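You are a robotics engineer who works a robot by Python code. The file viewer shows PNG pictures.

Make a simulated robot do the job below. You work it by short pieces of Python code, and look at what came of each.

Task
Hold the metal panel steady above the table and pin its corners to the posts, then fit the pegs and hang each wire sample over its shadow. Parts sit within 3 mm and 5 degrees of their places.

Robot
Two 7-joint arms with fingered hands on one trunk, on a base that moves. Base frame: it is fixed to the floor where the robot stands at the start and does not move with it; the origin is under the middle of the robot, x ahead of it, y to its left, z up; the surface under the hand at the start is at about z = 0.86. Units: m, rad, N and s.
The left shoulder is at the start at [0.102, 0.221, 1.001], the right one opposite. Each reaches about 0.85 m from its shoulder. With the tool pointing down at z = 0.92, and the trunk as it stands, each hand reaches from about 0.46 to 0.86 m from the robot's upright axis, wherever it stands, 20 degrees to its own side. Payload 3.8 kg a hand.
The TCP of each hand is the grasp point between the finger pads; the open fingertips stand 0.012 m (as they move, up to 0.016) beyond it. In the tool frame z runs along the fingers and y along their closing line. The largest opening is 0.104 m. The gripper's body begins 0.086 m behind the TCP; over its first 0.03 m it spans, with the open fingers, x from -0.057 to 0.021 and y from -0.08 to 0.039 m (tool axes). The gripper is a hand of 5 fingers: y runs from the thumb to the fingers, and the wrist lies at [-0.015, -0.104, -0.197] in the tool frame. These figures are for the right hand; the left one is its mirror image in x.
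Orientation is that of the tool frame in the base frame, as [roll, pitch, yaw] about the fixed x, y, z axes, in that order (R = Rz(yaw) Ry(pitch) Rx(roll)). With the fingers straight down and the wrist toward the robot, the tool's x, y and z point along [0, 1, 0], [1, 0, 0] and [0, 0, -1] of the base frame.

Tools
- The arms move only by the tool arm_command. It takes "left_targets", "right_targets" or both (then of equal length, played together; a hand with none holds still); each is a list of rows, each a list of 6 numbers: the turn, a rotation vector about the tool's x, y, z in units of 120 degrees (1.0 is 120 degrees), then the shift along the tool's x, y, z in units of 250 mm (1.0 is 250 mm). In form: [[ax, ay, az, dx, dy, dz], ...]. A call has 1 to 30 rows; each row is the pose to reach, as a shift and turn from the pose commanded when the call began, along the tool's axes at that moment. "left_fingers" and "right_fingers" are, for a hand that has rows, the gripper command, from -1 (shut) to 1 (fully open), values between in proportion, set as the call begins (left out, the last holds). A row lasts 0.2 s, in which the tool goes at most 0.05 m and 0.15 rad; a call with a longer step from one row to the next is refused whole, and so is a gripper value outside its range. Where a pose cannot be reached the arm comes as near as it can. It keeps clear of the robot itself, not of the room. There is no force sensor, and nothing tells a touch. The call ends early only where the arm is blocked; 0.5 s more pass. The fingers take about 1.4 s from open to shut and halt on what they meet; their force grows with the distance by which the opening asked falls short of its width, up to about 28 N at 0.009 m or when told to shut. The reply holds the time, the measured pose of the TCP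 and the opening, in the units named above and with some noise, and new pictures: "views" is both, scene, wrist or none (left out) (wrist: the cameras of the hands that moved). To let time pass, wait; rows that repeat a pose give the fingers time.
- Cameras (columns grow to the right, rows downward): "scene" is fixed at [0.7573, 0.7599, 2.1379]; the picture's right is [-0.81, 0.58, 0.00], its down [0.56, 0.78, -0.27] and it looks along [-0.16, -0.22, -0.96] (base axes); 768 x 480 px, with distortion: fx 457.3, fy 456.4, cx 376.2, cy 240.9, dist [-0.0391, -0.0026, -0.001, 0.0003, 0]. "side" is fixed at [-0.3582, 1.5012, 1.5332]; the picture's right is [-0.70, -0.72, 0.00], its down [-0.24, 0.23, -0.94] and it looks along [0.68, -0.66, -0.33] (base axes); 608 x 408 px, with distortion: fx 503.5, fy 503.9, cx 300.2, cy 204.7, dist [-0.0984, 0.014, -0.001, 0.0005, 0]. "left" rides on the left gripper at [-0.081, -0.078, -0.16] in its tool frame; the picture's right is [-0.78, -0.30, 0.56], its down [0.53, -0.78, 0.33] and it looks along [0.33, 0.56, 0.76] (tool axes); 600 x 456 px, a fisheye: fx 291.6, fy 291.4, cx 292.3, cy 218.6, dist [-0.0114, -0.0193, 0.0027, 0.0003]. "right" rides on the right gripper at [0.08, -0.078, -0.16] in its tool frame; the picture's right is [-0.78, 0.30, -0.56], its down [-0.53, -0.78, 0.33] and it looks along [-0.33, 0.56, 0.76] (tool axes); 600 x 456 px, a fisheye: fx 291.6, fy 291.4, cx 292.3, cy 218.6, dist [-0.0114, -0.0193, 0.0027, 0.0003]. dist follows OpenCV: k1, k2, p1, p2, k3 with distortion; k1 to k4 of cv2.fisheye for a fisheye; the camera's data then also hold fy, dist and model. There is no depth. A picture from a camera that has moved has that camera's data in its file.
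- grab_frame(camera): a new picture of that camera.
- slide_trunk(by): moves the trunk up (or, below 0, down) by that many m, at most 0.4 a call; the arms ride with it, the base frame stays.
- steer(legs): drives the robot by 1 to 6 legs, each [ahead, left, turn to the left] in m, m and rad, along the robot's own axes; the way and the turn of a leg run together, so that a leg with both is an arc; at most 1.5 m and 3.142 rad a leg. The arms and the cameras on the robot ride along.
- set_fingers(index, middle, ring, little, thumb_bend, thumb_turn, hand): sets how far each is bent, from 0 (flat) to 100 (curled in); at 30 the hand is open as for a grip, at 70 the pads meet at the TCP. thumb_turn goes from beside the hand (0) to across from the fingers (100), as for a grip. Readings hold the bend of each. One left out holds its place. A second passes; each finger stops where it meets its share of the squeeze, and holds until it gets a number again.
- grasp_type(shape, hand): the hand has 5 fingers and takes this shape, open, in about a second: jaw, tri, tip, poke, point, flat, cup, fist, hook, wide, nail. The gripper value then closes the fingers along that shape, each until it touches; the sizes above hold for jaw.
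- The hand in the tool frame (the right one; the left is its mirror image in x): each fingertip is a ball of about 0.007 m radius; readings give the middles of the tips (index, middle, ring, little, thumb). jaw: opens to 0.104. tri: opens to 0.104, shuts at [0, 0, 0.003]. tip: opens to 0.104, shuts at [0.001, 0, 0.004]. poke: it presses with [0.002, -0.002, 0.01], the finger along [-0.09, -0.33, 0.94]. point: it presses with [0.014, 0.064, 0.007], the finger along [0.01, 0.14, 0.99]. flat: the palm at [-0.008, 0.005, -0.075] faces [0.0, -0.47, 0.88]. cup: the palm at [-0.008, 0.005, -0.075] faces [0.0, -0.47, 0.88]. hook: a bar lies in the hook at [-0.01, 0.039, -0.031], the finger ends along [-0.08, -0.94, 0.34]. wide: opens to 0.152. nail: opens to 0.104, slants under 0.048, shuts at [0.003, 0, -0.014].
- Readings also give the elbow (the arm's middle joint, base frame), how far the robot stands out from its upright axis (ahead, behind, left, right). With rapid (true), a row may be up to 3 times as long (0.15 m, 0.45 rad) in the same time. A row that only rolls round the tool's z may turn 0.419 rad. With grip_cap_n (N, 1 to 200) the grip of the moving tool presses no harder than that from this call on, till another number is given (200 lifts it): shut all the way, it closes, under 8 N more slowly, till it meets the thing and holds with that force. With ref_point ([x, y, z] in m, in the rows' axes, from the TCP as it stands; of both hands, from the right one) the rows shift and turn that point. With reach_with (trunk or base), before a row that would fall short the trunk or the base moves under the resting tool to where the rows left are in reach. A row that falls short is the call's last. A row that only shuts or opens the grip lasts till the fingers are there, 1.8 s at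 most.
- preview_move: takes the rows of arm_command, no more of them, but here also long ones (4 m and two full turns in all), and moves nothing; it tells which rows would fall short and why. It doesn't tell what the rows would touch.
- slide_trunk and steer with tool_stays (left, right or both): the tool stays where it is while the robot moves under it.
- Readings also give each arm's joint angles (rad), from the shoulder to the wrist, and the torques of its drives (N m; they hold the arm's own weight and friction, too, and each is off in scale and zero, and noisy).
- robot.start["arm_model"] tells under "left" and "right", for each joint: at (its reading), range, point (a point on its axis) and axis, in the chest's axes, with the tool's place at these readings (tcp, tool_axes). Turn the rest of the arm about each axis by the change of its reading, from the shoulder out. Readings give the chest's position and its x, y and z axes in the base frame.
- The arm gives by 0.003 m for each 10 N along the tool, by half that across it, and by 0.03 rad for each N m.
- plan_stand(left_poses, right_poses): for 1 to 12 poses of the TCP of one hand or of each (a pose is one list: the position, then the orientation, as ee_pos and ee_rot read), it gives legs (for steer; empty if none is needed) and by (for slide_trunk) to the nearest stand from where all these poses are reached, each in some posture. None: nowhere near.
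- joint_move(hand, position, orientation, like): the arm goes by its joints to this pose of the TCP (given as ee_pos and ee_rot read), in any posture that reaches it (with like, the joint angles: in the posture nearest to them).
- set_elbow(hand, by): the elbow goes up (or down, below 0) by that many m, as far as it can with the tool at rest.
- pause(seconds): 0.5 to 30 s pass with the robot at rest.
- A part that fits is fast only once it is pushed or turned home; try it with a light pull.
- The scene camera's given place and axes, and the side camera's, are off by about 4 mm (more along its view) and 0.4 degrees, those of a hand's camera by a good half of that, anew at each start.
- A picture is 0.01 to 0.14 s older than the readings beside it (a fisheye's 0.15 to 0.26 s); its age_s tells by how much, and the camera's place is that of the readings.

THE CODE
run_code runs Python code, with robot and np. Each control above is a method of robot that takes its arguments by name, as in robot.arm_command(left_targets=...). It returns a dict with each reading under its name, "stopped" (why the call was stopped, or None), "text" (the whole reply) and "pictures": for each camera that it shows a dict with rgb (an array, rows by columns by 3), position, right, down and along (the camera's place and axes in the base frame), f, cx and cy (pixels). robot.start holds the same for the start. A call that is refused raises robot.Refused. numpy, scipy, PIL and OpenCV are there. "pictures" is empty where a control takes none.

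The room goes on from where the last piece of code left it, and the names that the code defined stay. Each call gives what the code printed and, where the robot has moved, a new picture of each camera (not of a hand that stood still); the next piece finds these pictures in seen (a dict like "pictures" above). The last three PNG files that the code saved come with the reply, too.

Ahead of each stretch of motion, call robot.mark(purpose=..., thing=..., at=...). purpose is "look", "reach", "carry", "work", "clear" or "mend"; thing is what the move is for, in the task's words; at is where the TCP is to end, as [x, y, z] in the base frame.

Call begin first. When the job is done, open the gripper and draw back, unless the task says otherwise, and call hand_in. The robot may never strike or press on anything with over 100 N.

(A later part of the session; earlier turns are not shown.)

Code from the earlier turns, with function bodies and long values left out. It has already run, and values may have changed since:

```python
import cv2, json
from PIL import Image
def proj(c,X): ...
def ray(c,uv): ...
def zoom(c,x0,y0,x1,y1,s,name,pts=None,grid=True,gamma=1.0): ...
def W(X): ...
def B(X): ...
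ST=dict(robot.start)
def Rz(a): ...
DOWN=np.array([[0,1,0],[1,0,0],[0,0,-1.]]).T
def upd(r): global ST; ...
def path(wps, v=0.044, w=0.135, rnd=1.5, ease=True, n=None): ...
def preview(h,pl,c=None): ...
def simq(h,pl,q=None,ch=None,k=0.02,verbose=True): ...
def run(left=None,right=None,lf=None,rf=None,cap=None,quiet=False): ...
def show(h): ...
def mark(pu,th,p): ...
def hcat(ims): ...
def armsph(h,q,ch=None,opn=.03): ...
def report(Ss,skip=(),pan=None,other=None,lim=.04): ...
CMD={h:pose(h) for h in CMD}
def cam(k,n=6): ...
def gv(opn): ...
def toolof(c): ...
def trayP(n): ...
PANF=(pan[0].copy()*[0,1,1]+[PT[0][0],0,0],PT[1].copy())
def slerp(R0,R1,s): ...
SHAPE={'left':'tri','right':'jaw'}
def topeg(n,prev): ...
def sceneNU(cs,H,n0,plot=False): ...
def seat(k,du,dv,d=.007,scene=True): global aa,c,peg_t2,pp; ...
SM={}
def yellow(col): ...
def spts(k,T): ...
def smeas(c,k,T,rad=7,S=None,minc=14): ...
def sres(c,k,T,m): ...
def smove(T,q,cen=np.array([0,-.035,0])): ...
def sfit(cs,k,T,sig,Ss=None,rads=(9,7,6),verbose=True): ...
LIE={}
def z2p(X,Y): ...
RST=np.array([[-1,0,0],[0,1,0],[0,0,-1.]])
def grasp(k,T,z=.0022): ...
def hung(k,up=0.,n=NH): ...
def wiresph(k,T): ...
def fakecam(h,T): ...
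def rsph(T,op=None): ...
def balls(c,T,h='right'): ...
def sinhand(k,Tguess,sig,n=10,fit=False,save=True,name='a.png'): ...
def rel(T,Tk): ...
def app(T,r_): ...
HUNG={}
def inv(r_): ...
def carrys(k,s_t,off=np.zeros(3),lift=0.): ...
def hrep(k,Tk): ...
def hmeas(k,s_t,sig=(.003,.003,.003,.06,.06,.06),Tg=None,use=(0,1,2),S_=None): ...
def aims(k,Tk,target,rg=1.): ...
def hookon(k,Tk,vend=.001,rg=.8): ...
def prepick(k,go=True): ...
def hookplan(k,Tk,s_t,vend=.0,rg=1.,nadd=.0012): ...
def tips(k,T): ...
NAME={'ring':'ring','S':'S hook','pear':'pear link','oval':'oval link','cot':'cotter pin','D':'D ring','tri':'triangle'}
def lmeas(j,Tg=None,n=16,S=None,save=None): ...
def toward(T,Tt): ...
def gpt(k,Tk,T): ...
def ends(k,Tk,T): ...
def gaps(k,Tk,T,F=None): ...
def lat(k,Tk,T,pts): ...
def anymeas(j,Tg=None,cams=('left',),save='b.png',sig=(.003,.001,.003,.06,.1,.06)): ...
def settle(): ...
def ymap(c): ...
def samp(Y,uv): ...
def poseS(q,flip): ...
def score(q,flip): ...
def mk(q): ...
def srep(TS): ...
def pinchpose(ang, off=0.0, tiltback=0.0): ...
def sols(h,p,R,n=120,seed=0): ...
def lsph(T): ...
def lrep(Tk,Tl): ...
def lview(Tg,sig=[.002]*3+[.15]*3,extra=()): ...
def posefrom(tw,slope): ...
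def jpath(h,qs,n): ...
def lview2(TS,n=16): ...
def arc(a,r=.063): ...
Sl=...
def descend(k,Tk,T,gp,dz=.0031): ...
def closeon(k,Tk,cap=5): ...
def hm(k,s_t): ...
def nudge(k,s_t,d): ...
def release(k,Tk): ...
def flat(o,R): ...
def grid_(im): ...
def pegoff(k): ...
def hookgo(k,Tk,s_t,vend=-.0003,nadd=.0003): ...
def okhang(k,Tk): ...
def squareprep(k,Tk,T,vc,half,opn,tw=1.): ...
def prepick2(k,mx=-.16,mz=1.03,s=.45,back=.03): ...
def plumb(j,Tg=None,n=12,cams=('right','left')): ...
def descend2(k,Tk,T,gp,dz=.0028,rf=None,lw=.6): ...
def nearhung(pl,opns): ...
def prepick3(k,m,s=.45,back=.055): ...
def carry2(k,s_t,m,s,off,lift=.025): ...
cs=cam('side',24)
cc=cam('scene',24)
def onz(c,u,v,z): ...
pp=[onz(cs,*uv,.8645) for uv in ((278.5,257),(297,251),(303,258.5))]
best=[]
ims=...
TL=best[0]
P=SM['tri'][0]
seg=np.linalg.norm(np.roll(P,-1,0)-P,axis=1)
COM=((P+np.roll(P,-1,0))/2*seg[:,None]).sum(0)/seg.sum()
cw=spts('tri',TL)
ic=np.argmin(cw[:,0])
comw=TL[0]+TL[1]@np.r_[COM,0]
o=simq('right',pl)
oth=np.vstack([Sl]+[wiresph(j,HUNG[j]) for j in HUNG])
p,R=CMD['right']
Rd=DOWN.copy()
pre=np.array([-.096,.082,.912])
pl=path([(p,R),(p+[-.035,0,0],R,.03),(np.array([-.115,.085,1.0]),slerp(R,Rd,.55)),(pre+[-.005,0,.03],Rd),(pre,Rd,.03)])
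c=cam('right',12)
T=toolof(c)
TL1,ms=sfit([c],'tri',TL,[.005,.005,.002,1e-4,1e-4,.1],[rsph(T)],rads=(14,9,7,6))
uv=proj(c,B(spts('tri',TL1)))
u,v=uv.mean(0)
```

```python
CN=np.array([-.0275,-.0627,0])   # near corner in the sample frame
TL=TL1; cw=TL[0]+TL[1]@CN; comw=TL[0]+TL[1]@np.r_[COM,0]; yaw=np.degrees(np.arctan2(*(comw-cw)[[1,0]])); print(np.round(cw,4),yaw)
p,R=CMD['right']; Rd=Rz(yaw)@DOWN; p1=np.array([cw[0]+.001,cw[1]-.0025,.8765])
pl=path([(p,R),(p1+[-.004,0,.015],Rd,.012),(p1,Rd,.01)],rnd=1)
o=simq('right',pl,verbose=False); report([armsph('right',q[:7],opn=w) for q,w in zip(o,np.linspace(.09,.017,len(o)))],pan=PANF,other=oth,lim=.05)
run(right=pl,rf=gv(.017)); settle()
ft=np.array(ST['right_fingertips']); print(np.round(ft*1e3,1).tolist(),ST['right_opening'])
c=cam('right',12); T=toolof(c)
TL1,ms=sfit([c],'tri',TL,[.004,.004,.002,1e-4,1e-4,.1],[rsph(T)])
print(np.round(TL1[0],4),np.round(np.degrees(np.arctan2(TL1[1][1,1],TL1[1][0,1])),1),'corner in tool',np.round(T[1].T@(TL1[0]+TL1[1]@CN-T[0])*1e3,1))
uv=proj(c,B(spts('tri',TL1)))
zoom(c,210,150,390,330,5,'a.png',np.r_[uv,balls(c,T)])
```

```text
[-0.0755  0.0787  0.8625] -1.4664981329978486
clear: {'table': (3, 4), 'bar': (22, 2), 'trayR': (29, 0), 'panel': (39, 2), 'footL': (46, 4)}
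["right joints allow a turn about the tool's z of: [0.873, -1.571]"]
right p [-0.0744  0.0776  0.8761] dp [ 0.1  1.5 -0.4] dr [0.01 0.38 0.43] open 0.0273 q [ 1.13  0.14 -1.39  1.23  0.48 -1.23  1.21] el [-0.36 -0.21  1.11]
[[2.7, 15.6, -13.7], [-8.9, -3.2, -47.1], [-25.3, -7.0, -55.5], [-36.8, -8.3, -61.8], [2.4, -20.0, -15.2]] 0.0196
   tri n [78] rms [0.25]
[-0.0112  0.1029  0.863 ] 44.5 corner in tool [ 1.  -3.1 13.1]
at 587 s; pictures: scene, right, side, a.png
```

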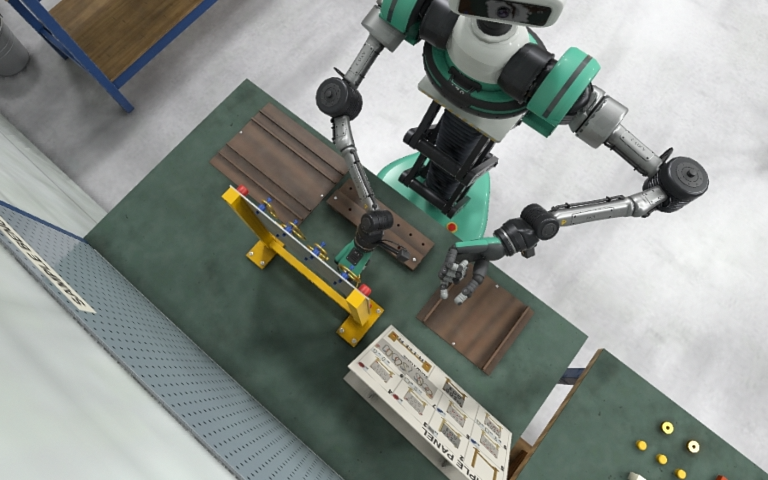

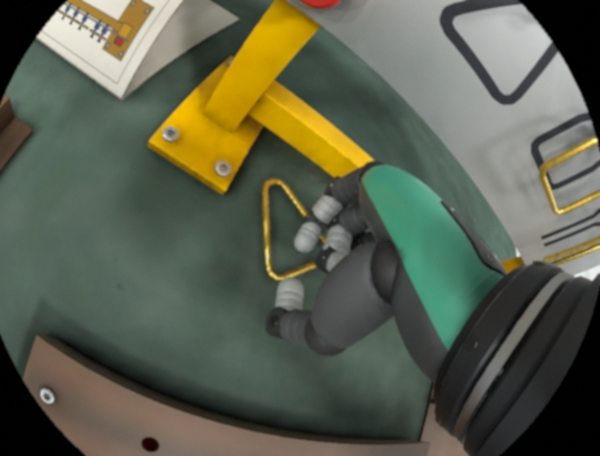

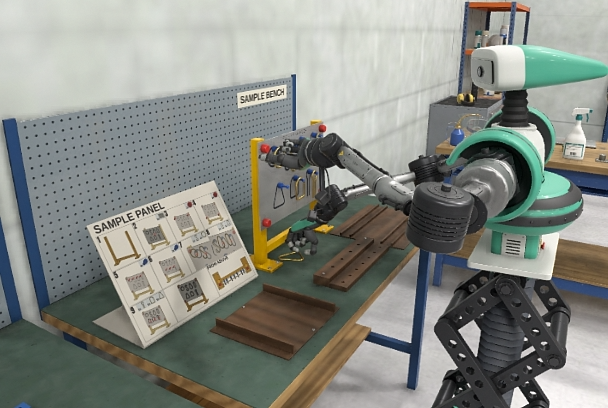

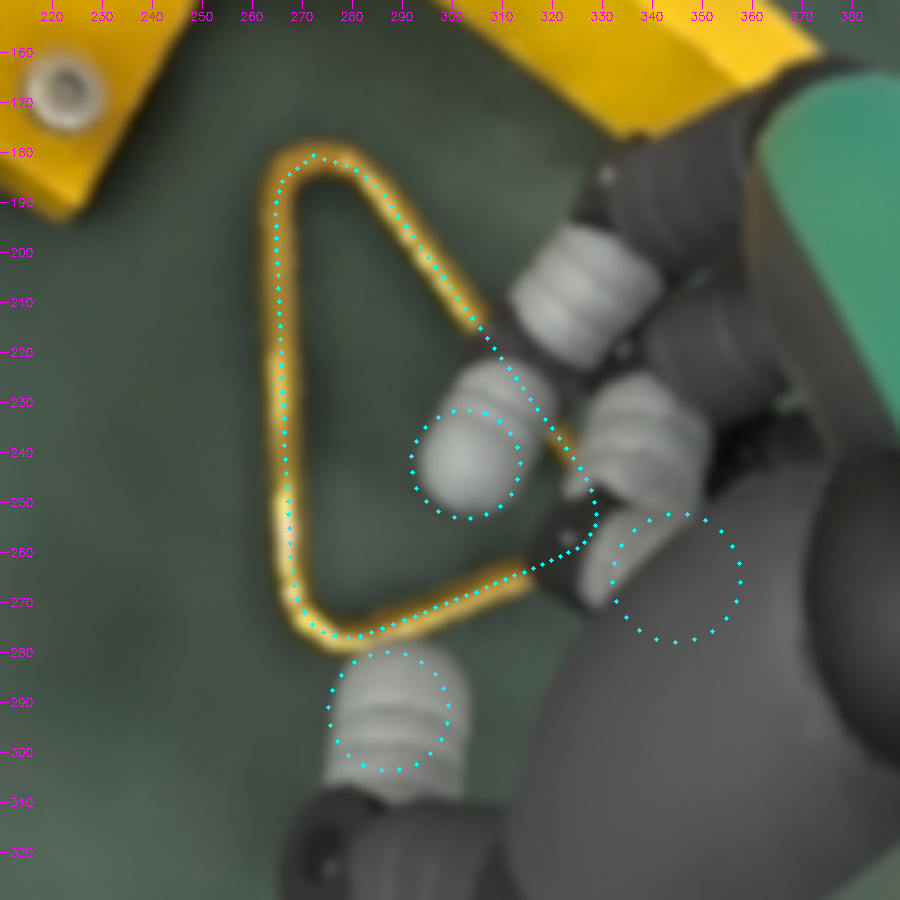

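```python
TL=TL1
p,R=CMD['right']; p1=p+R@np.array([-.0012,.0002,.0228]); print(np.round(p1,4))
run(right=path([(p,R),(p1+[0,0,.007],R,.008),(p1,R,.004)],rnd=1)); settle()
ft=np.array(ST['right_fingertips']); print(np.round(ft*1e3,1).tolist(),ST['right_opening']); show('right')
c=cam('right',12); T=toolof(c)
TL1,ms=sfit([c],'tri',TL,[.004,.004,.002,1e-4,1e-4,.1],[rsph(T)])
print(np.round(TL1[0],4),np.round(np.degrees(np.arctan2(TL1[1][1,1],TL1[1][0,1])),1),'corner in tool',np.round(T[1].T@(TL1[0]+TL1[1]@CN-T[0])*1e3,1))
uv=proj(c,B(spts('tri',TL1)))
zoom(c,220,150,400,330,5,'a.png',np.r_[uv[::2],balls(c,T)])
cs=cam('side',12); zoom(cs,265,220,335,275,13,'b.png')
```

```text
[-0.0744  0.0749  0.8537]
["right joints allow a turn about the tool's z of: [0.873, -1.571]"]
right p [-0.0744  0.0755  0.8541] dp [-0.   0.5  0.4] dr [ 0.01  0.38 -0.03] open 0.0172 q [ 1.09  0.13 -1.4   1.18  0.45 -1.18  1.22] el [-0.36 -0.2   1.1 ]
[[2.7, 15.6, -13.7], [-8.9, -3.2, -47.1], [-25.3, -7.0, -55.5], [-35.8, -8.3, -61.6], [1.7, -15.9, -14.9]] 0.0172
right p [-0.0745  0.0756  0.8543] dp [-0.1  0.6  0.6] dr [ 0.01  0.38 -0.03] open 0.0172 q [ 1.09  0.13 -1.4   1.18  0.45 -1.18  1.22] el [-0.36 -0.2   1.1 ]
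   tri n [66] rms [0.23]
[-0.0105  0.1028  0.8636] 44.5 corner in tool [  2.9  -3.8 -10. ]
at 589 s; pictures: scene, right, side, a.png, b.png
```

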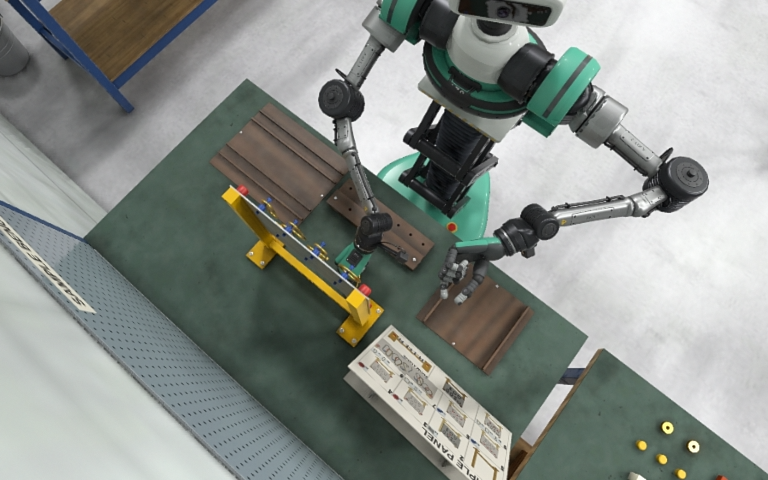

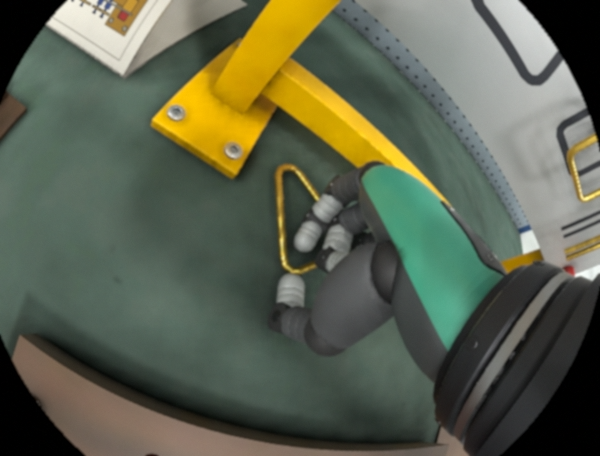

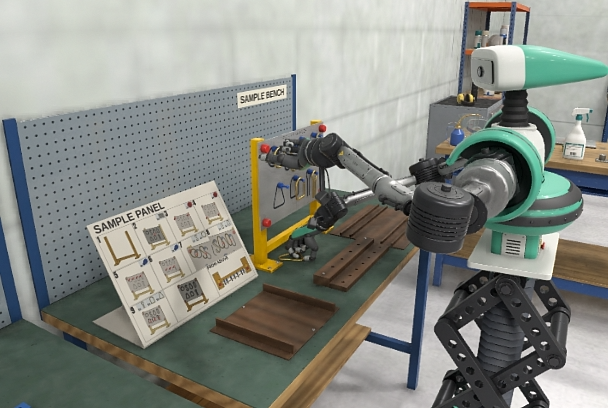

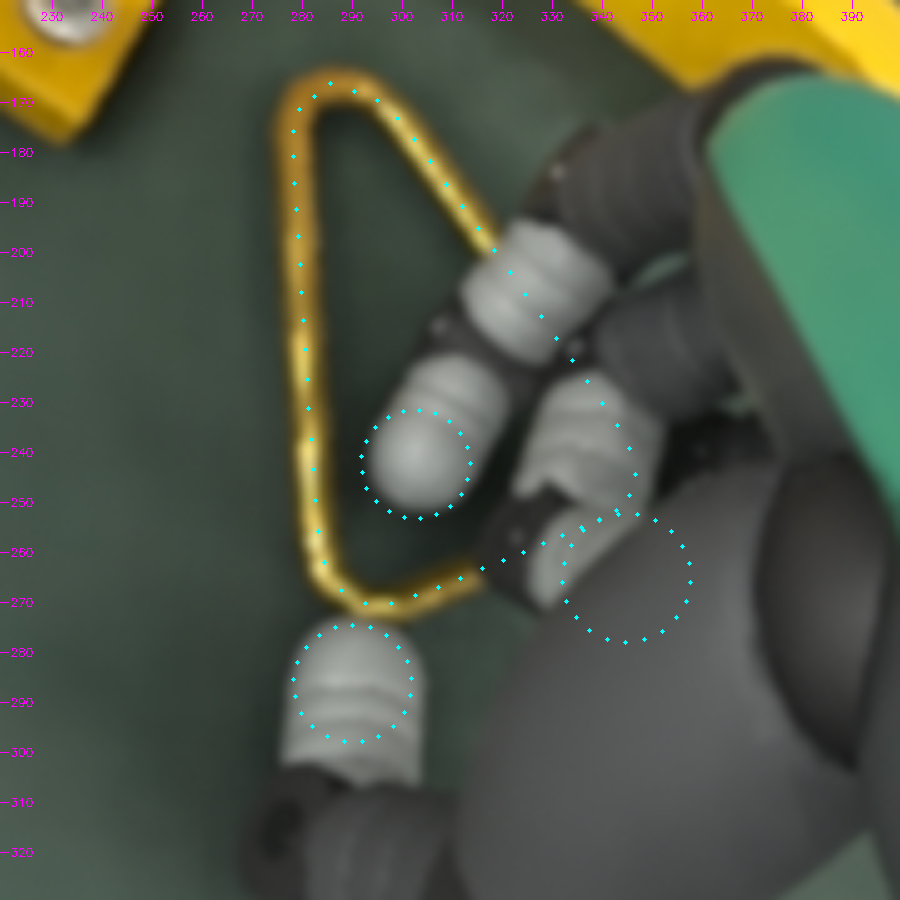

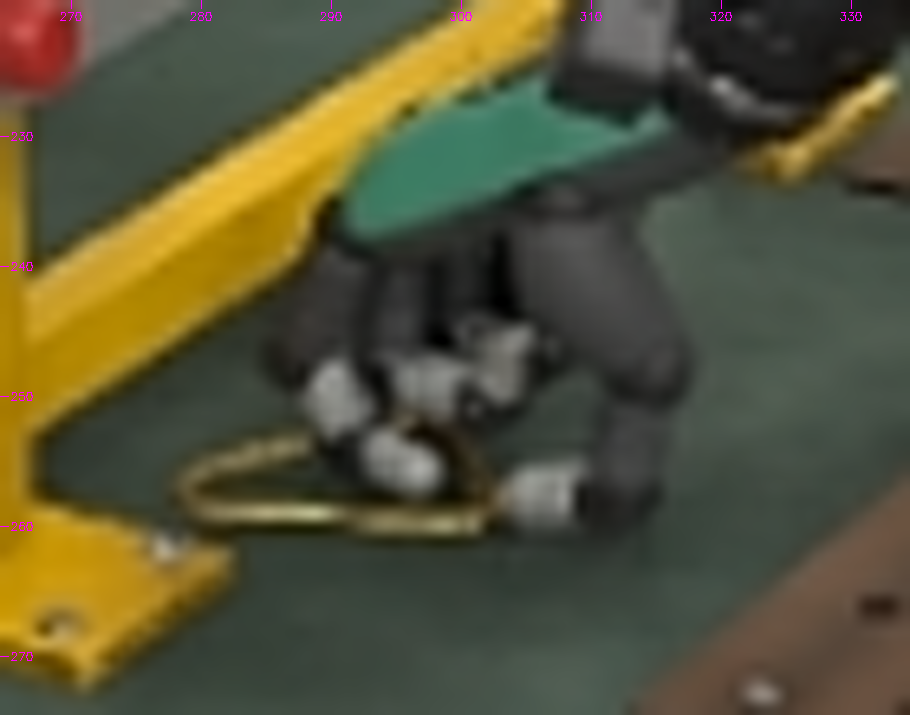

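```python
TL=TL1
p,R=CMD['right']; p1=p+R@np.array([0,-.0012,.0012])
run(right=[(p1,R)]); 
run(right=[CMD['right']],rf=-1,cap=5); settle()
def nailmeas(Tg,sig,name='a.png',n=12):
    ft=np.array(ST['right_fingertips']); print('tips',np.round(ft[[0,4]]*1e3,1).tolist(),ST['right_opening'])
    c=cam('right',n); T=toolof(c)
    Tq,ms=sfit([c],'tri',Tg(T) if callable(Tg) else Tg,sig,[rsph(T)])
    Rr=T[1].T@Tq[1]
    print('corner in tool',np.round(T[1].T@(Tq[0]+Tq[1]@CN-T[0])*1e3,1),'COM',np.round(T[1].T@(Tq[0]+Tq[1]@np.r_[COM,0]-T[0])*1e3,1),'normal in tool',np.round(Rr[:,2],3),'apex dir',np.round(np.degrees(np.arctan2(Rr[0,1],Rr[1,1])),1))
    uv=proj(c,B(spts('tri',Tq))); zoom(c,220,140,410,330,4.7,name,np.r_[uv[::2],balls(c,T)])
    return Tq,T
TL1,T=nailmeas(TL,[.004,.004,.003,.1,.1,.1])
cs=cam('side',12); zoom(cs,265,220,335,275,13,'b.png')
```

```text
["right joints allow a turn about the tool's z of: [0.873, -1.571]"]
right p [-0.0755  0.0755  0.8531] dp [0.  0.5 0.6] dr [ 0.07  0.32 -0.03] open 0.0177 q [ 1.09  0.13 -1.4   1.18  0.45 -1.18  1.22] el [-0.37 -0.2   1.1 ]
["right joints allow a turn about the tool's z of: [0.873, -1.571]"]
right p [-0.0755  0.0758  0.8536] dp [0.  0.8 1.1] dr [ 0.07  0.32 -0.03] open 0.0077 q [ 1.09  0.13 -1.4   1.18  0.45 -1.18  1.22] el [-0.36 -0.2   1.1 ]
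tips [[4.6, 6.4, -13.9], [3.8, -11.1, -15.6]] 0.0034
   tri n [58] rms [0.22]
corner in tool [ 1.9 -1.6 -8.4] COM [ 2.2 36.4 -9. ] normal in tool [-0.006 -0.014 -1.   ] apex dir 46.8
at 591 s; pictures: scene, right, side, a.png, b.png
```

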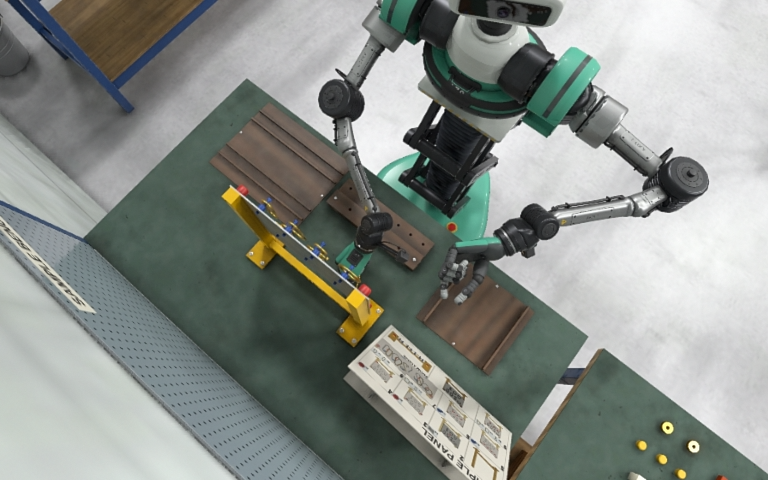

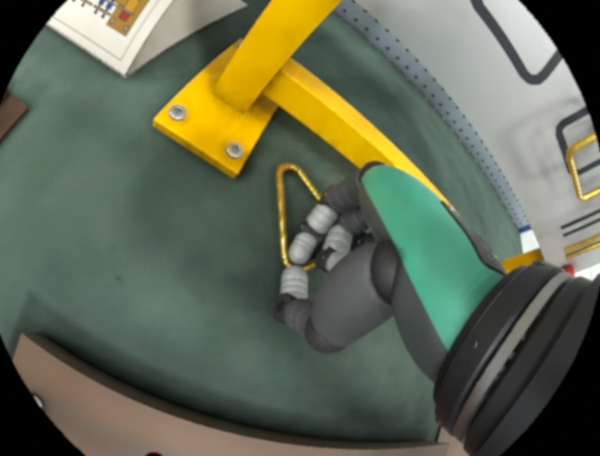

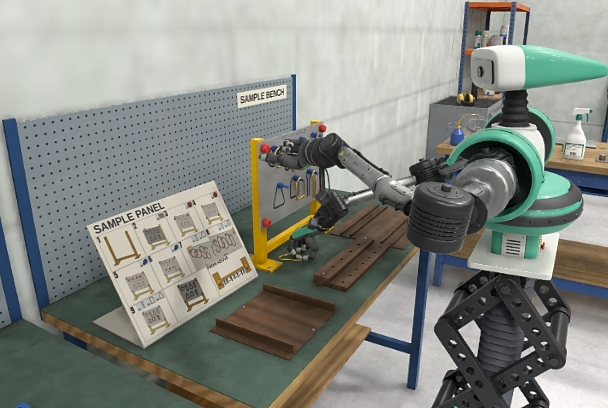

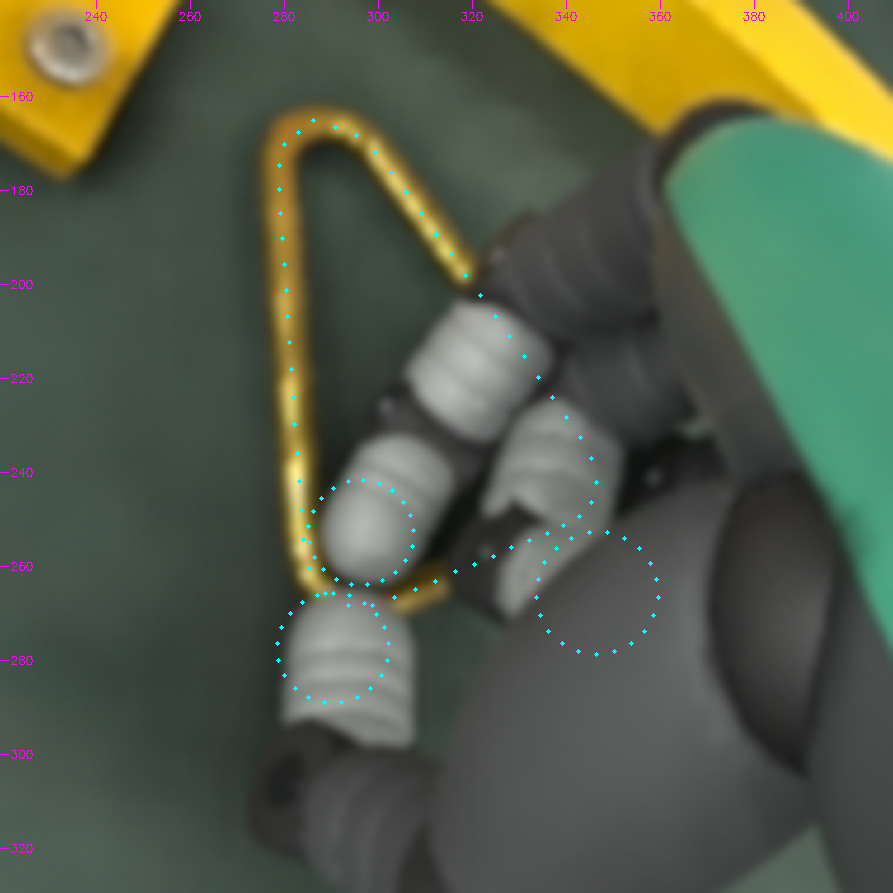

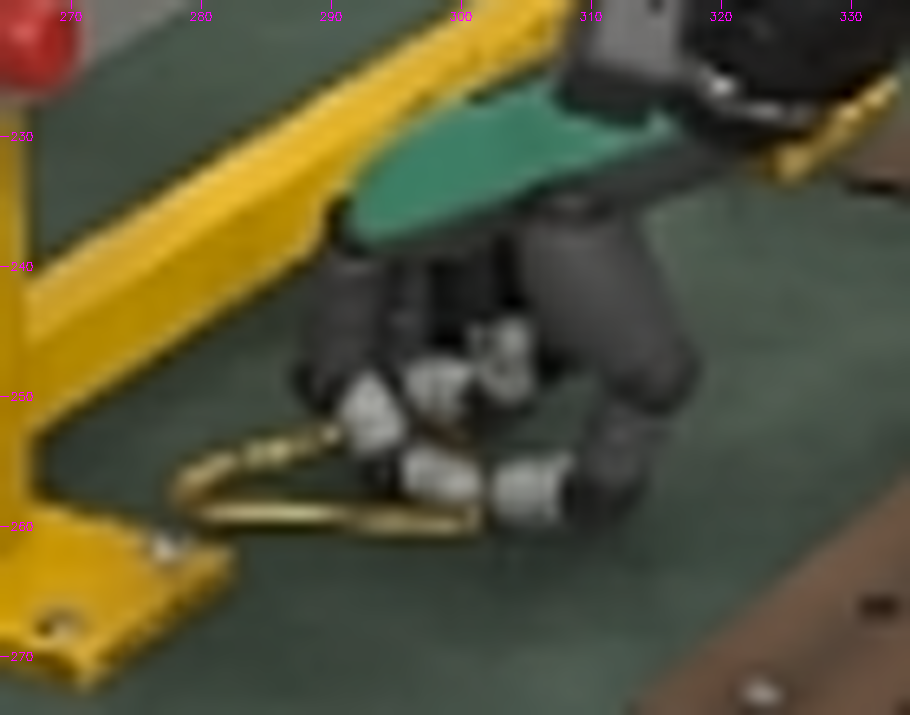

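```python
s_n=rel(T,TL1)
p,R=CMD['right']
run(right=[(p+[0,0,.002],R),(p+[0,0,.007],R),(p+[0,0,.013],R)]); settle()
TL2,T=nailmeas(lambda T:app(T,s_n),[.004,.004,.006,.25,.25,.1])
cs=cam('side',12); zoom(cs,265,215,335,270,13,'b.png')
```

```text
["right joints allow a turn about the tool's z of: [0.873, -1.571]"]
right p [-0.0762  0.076   0.8671] dp [-0.7  1.   1.6] dr [ 0.07  0.38 -0.03] open 0.0007 q [ 1.1   0.14 -1.38  1.22  0.46 -1.22  1.22] el [-0.36 -0.21  1.11]
tips [[3.9, 5.4, -12.6], [2.5, -11.0, -15.4]] 0.0007
   tri n [41] rms [0.32]
corner in tool [ 0.2 -1.6 -5.6] COM [ 2.2 35.7  1.2] normal in tool [-0.132  0.182 -0.974] apex dir 48.8
at 593 s; pictures: scene, right, side, a.png, b.png
```

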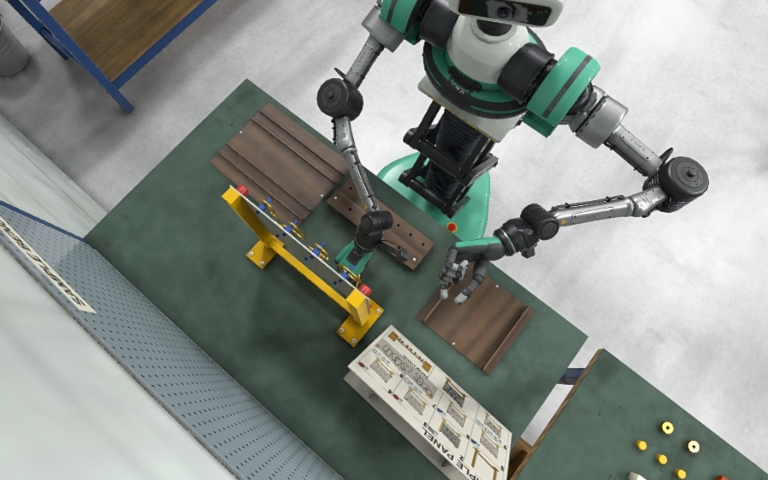

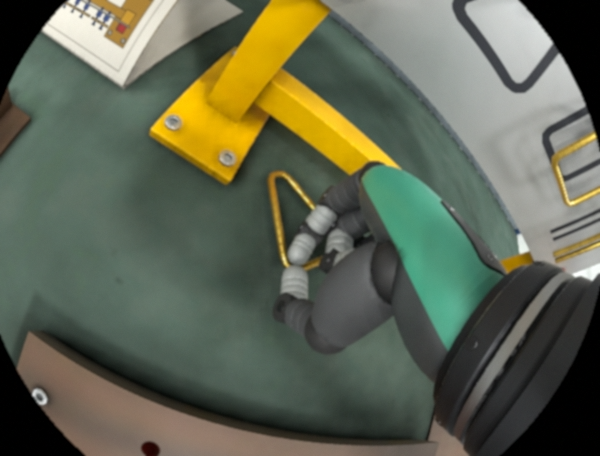

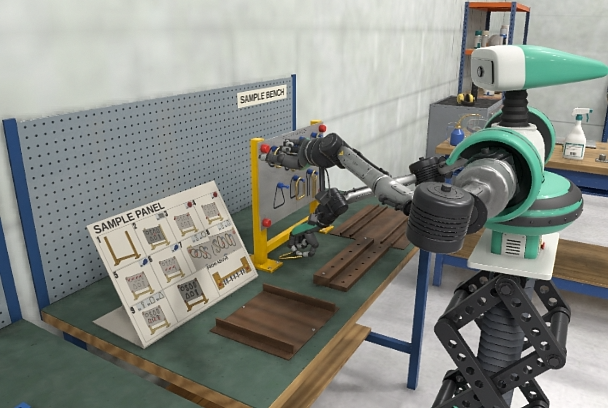

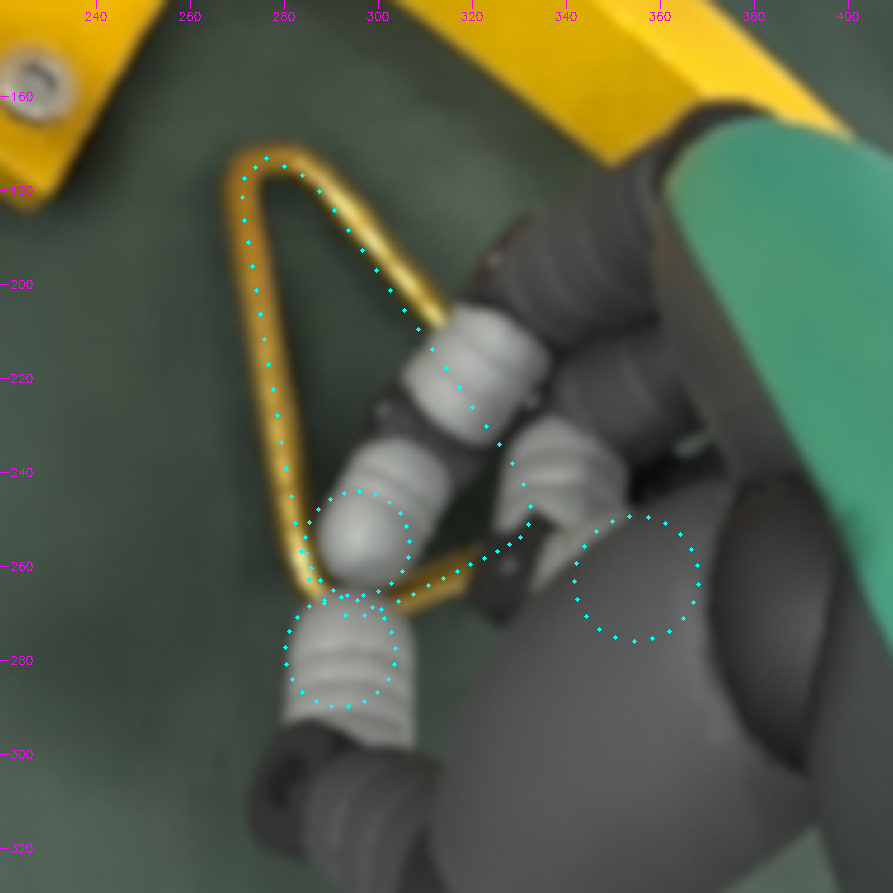

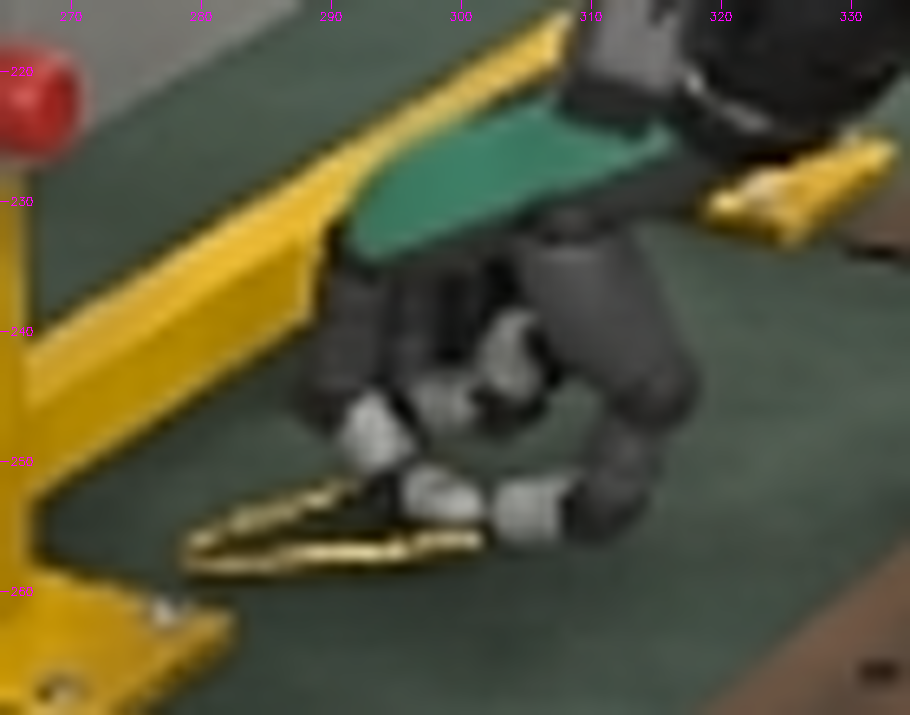

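```python
print({j:np.round(LIE[j][0],4).tolist() for j in LIE})
cc=cam('scene',24)
xs=np.arange(-.34,0.0,.0005); ys=np.arange(-.52,-.08,.0005)
G=np.stack(np.meshgrid(xs[::-1],ys[::-1],indexing='ij'),-1); Pw=np.c_[G.reshape(-1,2),np.full(G.shape[0]*G.shape[1],.875)]
uv=proj(cc,B(Pw)).reshape(G.shape).astype(np.float32)
im=cv2.remap(cc['rgb'],uv[...,0],uv[...,1],cv2.INTER_CUBIC); im=np.clip(im.astype(float)*1.6,0,255).astype(np.uint8).copy()
for x in np.arange(-.32,0,.02):
    r_=int((xs[-1]-x)/.0005); cv2.line(im,(0,r_),(25,r_),(255,0,255),1); cv2.putText(im,'%.2f'%x,(28,r_+4),0,.4,(255,0,255),1)
for y in np.arange(-.5,-.08,.05):
    c_=int((ys[-1]-y)/.0005); cv2.line(im,(c_,0),(c_,20),(255,0,255),1); cv2.putText(im,'%.2f'%y,(c_-15,32),0,.4,(255,0,255),1)
Image.fromarray(im).save('a.png')
print(ST['right_opening'])
```

```text
{'ring': [-0.0913, -0.1989, 0.8766], 'S': [-0.1643, 0.1571, 0.892], 'pear': [-0.0901, -0.3717, 0.878], 'oval': [-0.0767, -0.4441, 0.877], 'tri': [-0.2327, -0.239, 0.8769], 'D': [-0.225, -0.3177, 0.8775], 'cot': [-0.2252, -0.4006, 0.8771]}
0.0007
at 593 s; pictures: a.png
```

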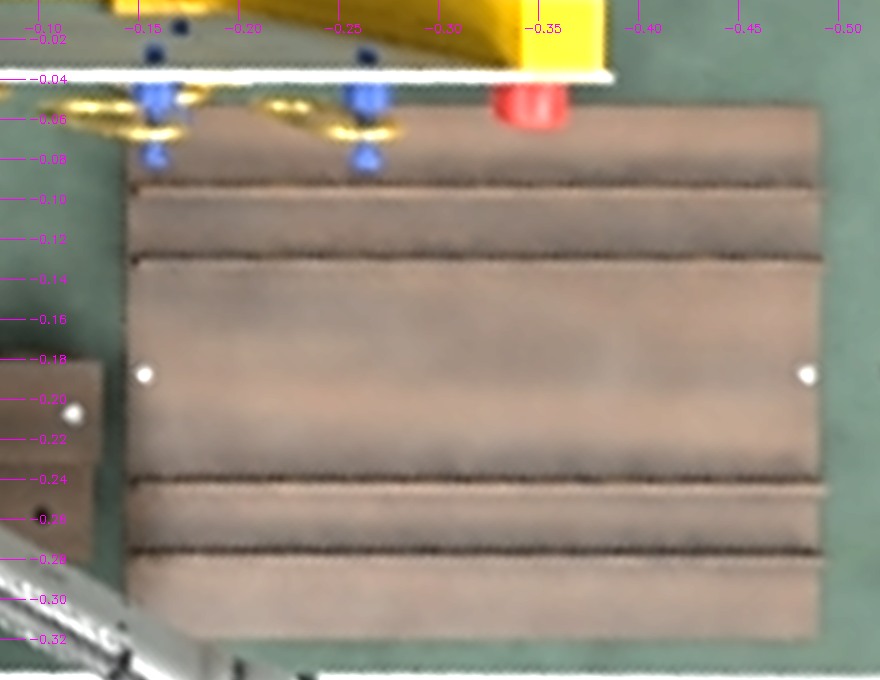

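```python
p,R=CMD['right']; p1=np.array([-.092,.074,.90]); p2=np.array([-.112,.068,.93]); p3=np.array([-.118,.06,.958])
pl=path([(p,R),(p1,R,.008),(p2,R,.008),(p3,R,.008)],rnd=1.5)
o=simq('right',pl,verbose=False); print(len(pl),o[:,12].min()); report([armsph('right',q[:7],opn=.02) for q in o[1:]],pan=PANF,other=oth,lim=.05)
mark('mend','wire sample (%s)'%NAME['tri'],[-.141,-.27,.87])
run(right=pl); settle()
print(np.round(np.array(ST['right_fingertips'])[[0,4]]*1e3,1).tolist(),ST['right_opening'])
c=cam('right',6); T=toolof(c); cs=cam('side',12)
a=zoom(c,180,200,400,400,4,None); b=zoom(cs,280,195,350,270,10.6,None)
Image.fromarray(hcat([a,b])).save('a.png')
```

```text
15 0.5201136726744213
clear: {'table': (1, 0), 'bar': (34, 0), 'panel': (47, 1), 'footL': (47, 0)}
["right joints allow a turn about the tool's z of: [1.571, -2.269]"]
right p [-0.1188  0.0605  0.9572] dp [-0.8  0.5 -0.8] dr [ 0.07  0.32 -0.03] open 0.0001 q [ 1.19  0.29 -1.33  1.59  0.55 -1.47  1.25] el [-0.36 -0.25  1.13]
[[4.8, 2.2, -13.7], [2.5, -8.7, -14.6]] 0.0001
at 596 s; pictures: scene, right, side, a.png
```

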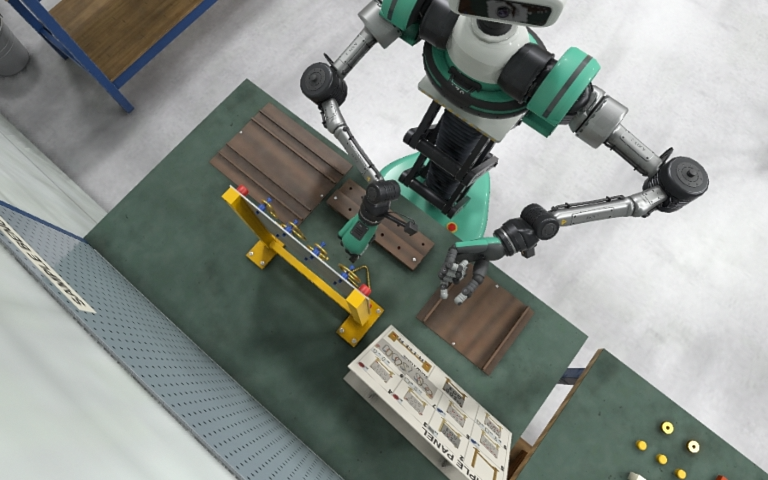

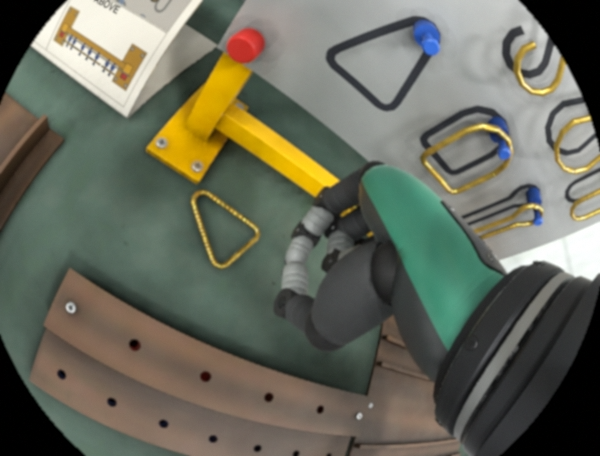

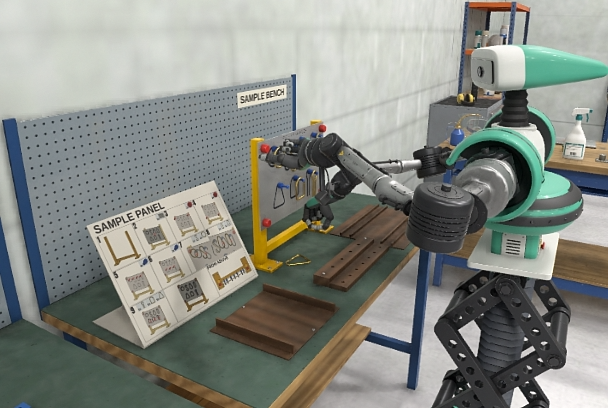

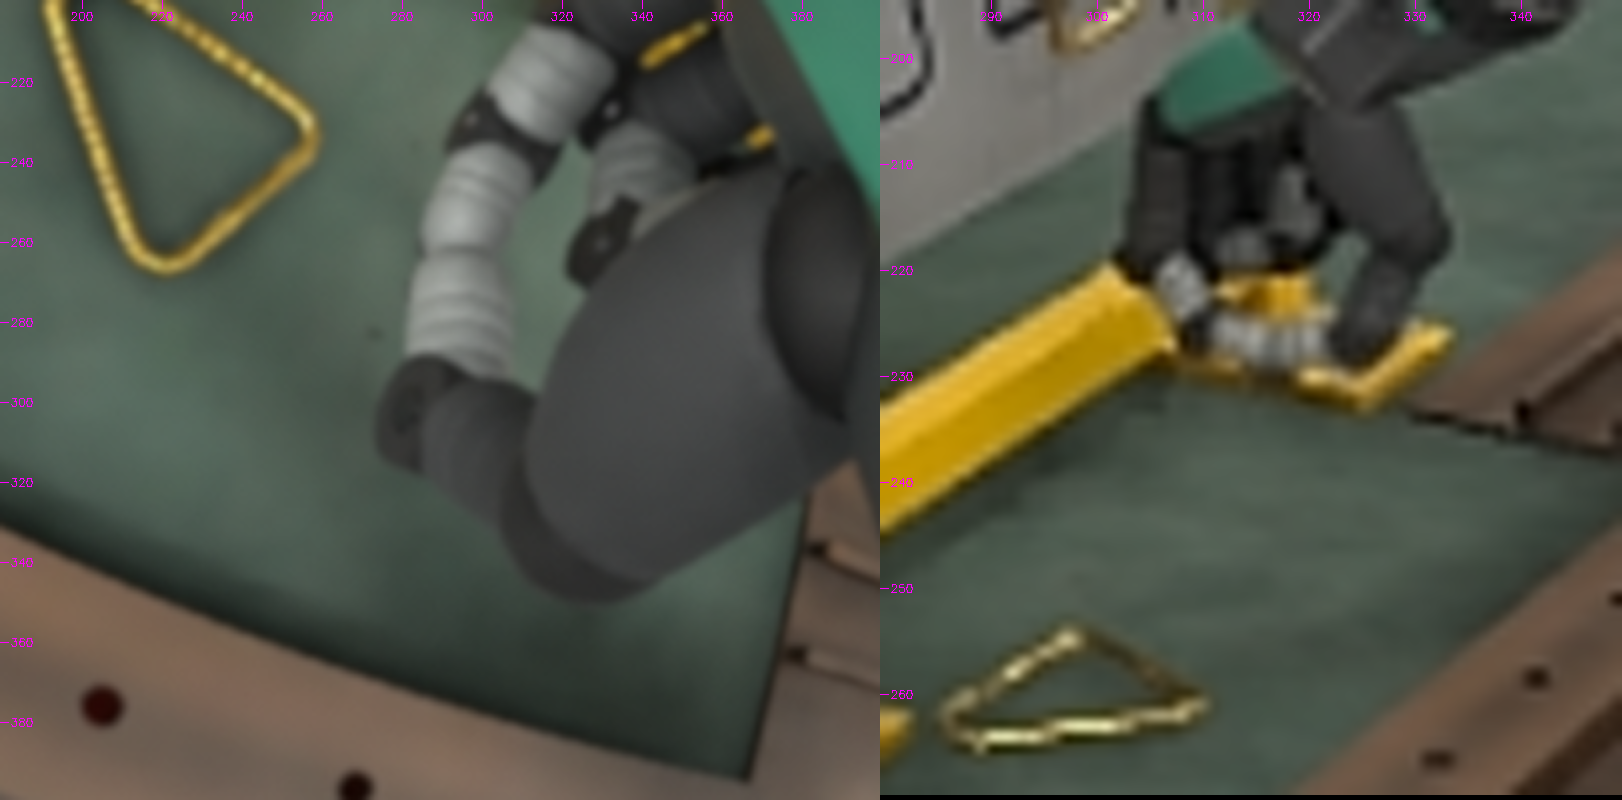

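```python
c=cam('right',12); T=toolof(c); cs=cam('side',16); cc=cam('scene',16)
pp=[onz(c,*uv,.863) for uv in ((196,192),(259,233),(220,267))]
for a in pp: print(np.round(a,4))
ap=pp[0]; mid=(pp[1]+pp[2])/2; y=(ap-mid)/np.linalg.norm(ap-mid); z=np.array([0,0,1.]); x=np.cross(y,z)
T0=((ap+mid)/2+y*.030,np.c_[x,y,z])
TL,ms=sfit([c],'tri',T0,[.01,.01,.001,1e-4,1e-4,.3],[rsph(T)],rads=(14,10,7,6))
print(np.round(TL[0],4),'apex dir',np.round(np.degrees(np.arctan2(TL[1][1,1],TL[1][0,1])),1),'COM',np.round(TL[0]+TL[1]@np.r_[COM,0],4))
T2,ms=sfit([cs,cc],'tri',TL,[.01,.01,.001,1e-4,1e-4,.3],rads=(10,7,6)); print(np.round(T2[0],4))
uv=proj(c,B(spts('tri',TL))); zoom(c,160,160,300,300,6,'a.png',uv[::2])
print(robot.start.keys())
print(robot.start['text'][:3000])
```

```text
[-0.0509  0.1324  0.863 ]
[-0.0529  0.0559  0.863 ]
[-0.1053  0.0789  0.863 ]
   tri n [106] rms [0.15]
[-0.0533  0.1256  0.8622] apex dir 65.9 COM [-0.0682  0.0923  0.8622]
   tri n [63, 52] rms [0.31, 0.4]
[-0.0544  0.1275  0.8631]
dict_keys(['stopped', 'text', 'clock', 'left_ee_pos', 'left_ee_rot', 'left_opening', 'left_shape', 'left_bend', 'left_fingertips', 'left_joint angles', 'left_joint torques', 'left_elbow', 'right_ee_pos', 'right_ee_rot', 'right_opening', 'right_shape', 'right_bend', 'right_fingertips', 'right_joint angles', 'right_joint torques', 'right_elbow', 'trunk travel left (down, up)', 'robot x, y, heading', 'stands out', 'chest position', 'chest axes', 'pictures', 'arm_model'])
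clock: 0.0
left_ee_pos: [0.369, 0.4679, 1.3026]
left_ee_rot: [-3.141, 0.002, 1.57]
left_opening: 0.1036
left_shape: jaw
left_bend: [30.0, 30.0, 30.0, 30.0, 30.0, 97.0]
left_fingertips: [[-0.0054, 0.0583, 0.0029], [0.011, 0.0588, 0.0039], [0.0285, 0.0605, 0.0003], [0.0429, 0.0564, -0.0194], [-0.0002, -0.0596, 0.0021]]
left_joint angles: [0.358, 2.299, 0.836, 0.876, 1.993, -1.977, -0.108]
left_joint torques: [5.22, 8.73, 2.48, -1.8, 0.11, 0.73, -0.05]
left_elbow: [0.1141, 0.423, 1.2122]
right_ee_pos: [0.5073, 0.0928, 1.1302]
right_ee_rot: [-3.141, 0.0, 1.569]
right_opening: 0.1034
right_shape: jaw
right_bend: [30.0, 30.0, 30.0, 30.0, 30.0, 97.0]
right_fingertips: [[0.006, 0.0584, 0.0036], [-0.0108, 0.0594, 0.0036], [-0.0282, 0.0583, 0.0004], [-0.0427, 0.0561, -0.0196], [0.0002, -0.059, 0.0017]]
right_joint angles: [2.436, 0.023, -1.18, 1.265, -1.803, 1.904, -1.96]
right_joint torques: [11.86, 2.4, 6.07, -0.84, -0.65, -0.63, 0.07]
right_elbow: [0.3496, -0.2038, 1.1592]
trunk travel left (down, up): [-0.1, 0.356]
robot x, y, heading: [0.0011, -0.0024, -0.002]
stands out: [0.584, 0.316, 0.531, 0.3]
chest position: [0.0651, 0.0005, 1.0128]
chest axes: [[0.9459, 0.0, -0.3246], [0.0, 1.0, -0.0001], [0.3246, 0.0001, 0.9459]]
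at 596 s; pictures: a.png
```

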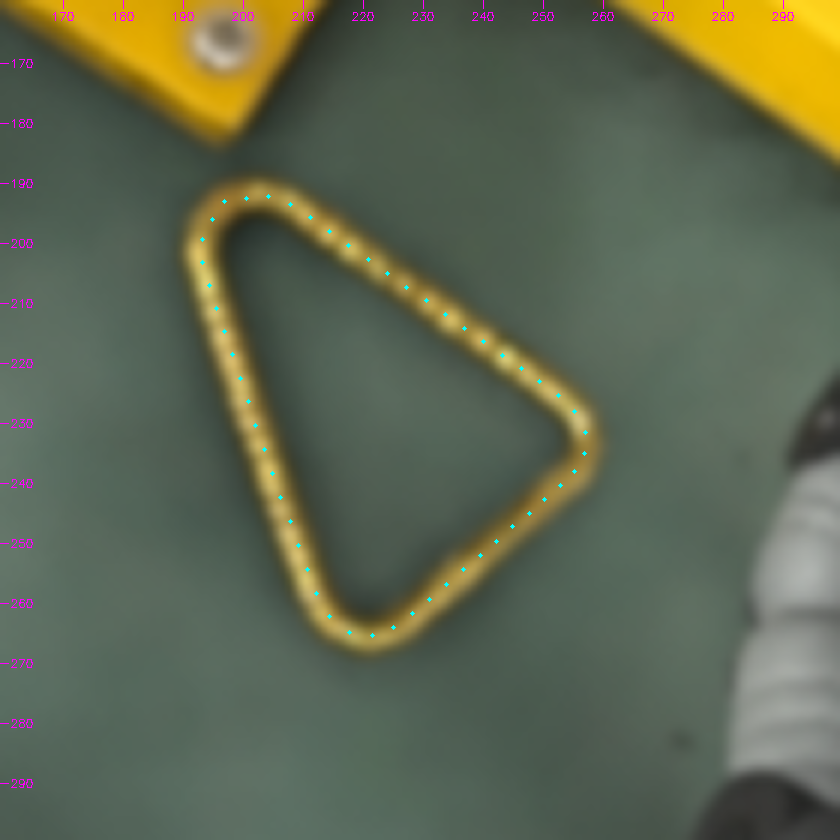

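```python
BM=np.array([0,-.0653,0])
yaw=np.degrees(np.arctan2(TL[1][1,1],TL[1][0,1])); Rd=Rz(yaw)@DOWN; bw=TL[0]+TL[1]@BM
p,R=CMD['right']; p1=bw-Rd@np.array([.0033,-.0018,0]); p1[2]=.874; print(np.round(p1,4))
pl=path([(p,R),(p1+[-.015,0,.022],Rd),(p1,Rd,.012)],rnd=1.5)
o=simq('right',pl+[(p1-[0,0,.021],Rd)]); report([armsph('right',q[:7],opn=.025) for q in o],pan=PANF,other=oth,lim=.05,skip=('table',))
preview('right',pl+[(p1-[0,0,.021],Rd)])
```

```text
[-0.0762  0.0663  0.874 ]
[ 1.18  0.33 -1.34  1.59  0.59 -1.34  1.11] err 0.000 0.00 elbow [-0.36 -0.26  1.13] m 0.66
[ 1.18  0.38 -1.34  1.56  0.7  -1.15  0.83] err 0.000 0.00 elbow [-0.37 -0.28  1.13] m 0.78
[ 1.18  0.39 -1.35  1.47  0.88 -0.98  0.48] err 0.000 0.00 elbow [-0.37 -0.28  1.13] m 0.80
[ 1.18  0.37 -1.34  1.34  1.13 -0.88  0.04] err 0.000 0.00 elbow [-0.36 -0.27  1.13] m 0.77
[ 1.16  0.31 -1.3   1.17  1.36 -0.89 -0.4 ] err 0.000 0.00 elbow [-0.36 -0.26  1.13] m 0.71
[ 1.14  0.25 -1.28  1.04  1.39 -0.89 -0.52] err 0.000 0.00 elbow [-0.36 -0.24  1.12] m 0.65
[ 1.1   0.21 -1.26  0.97  1.39 -0.86 -0.58] err 0.000 0.00 elbow [-0.37 -0.23  1.11] m 0.61
clear: {'bar': (14, 13), 'peg_Dk': (23, 12), 'panel': (23, 12), 'arm': (24, 12), 'footL': (31, 13), 'peg_cotk': (34, 12), 'peg_D': (42, 12)}
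every row is in reach
right fingertips at the last pose, as now bent (base frame): [[0.652, 0.512, 0.867], [0.664, 0.505, 0.91], [0.681, 0.5, 0.917], [0.693, 0.497, 0.922], [0.653, 0.501, 0.868]]
at 596 s; pictures: scene, side
```

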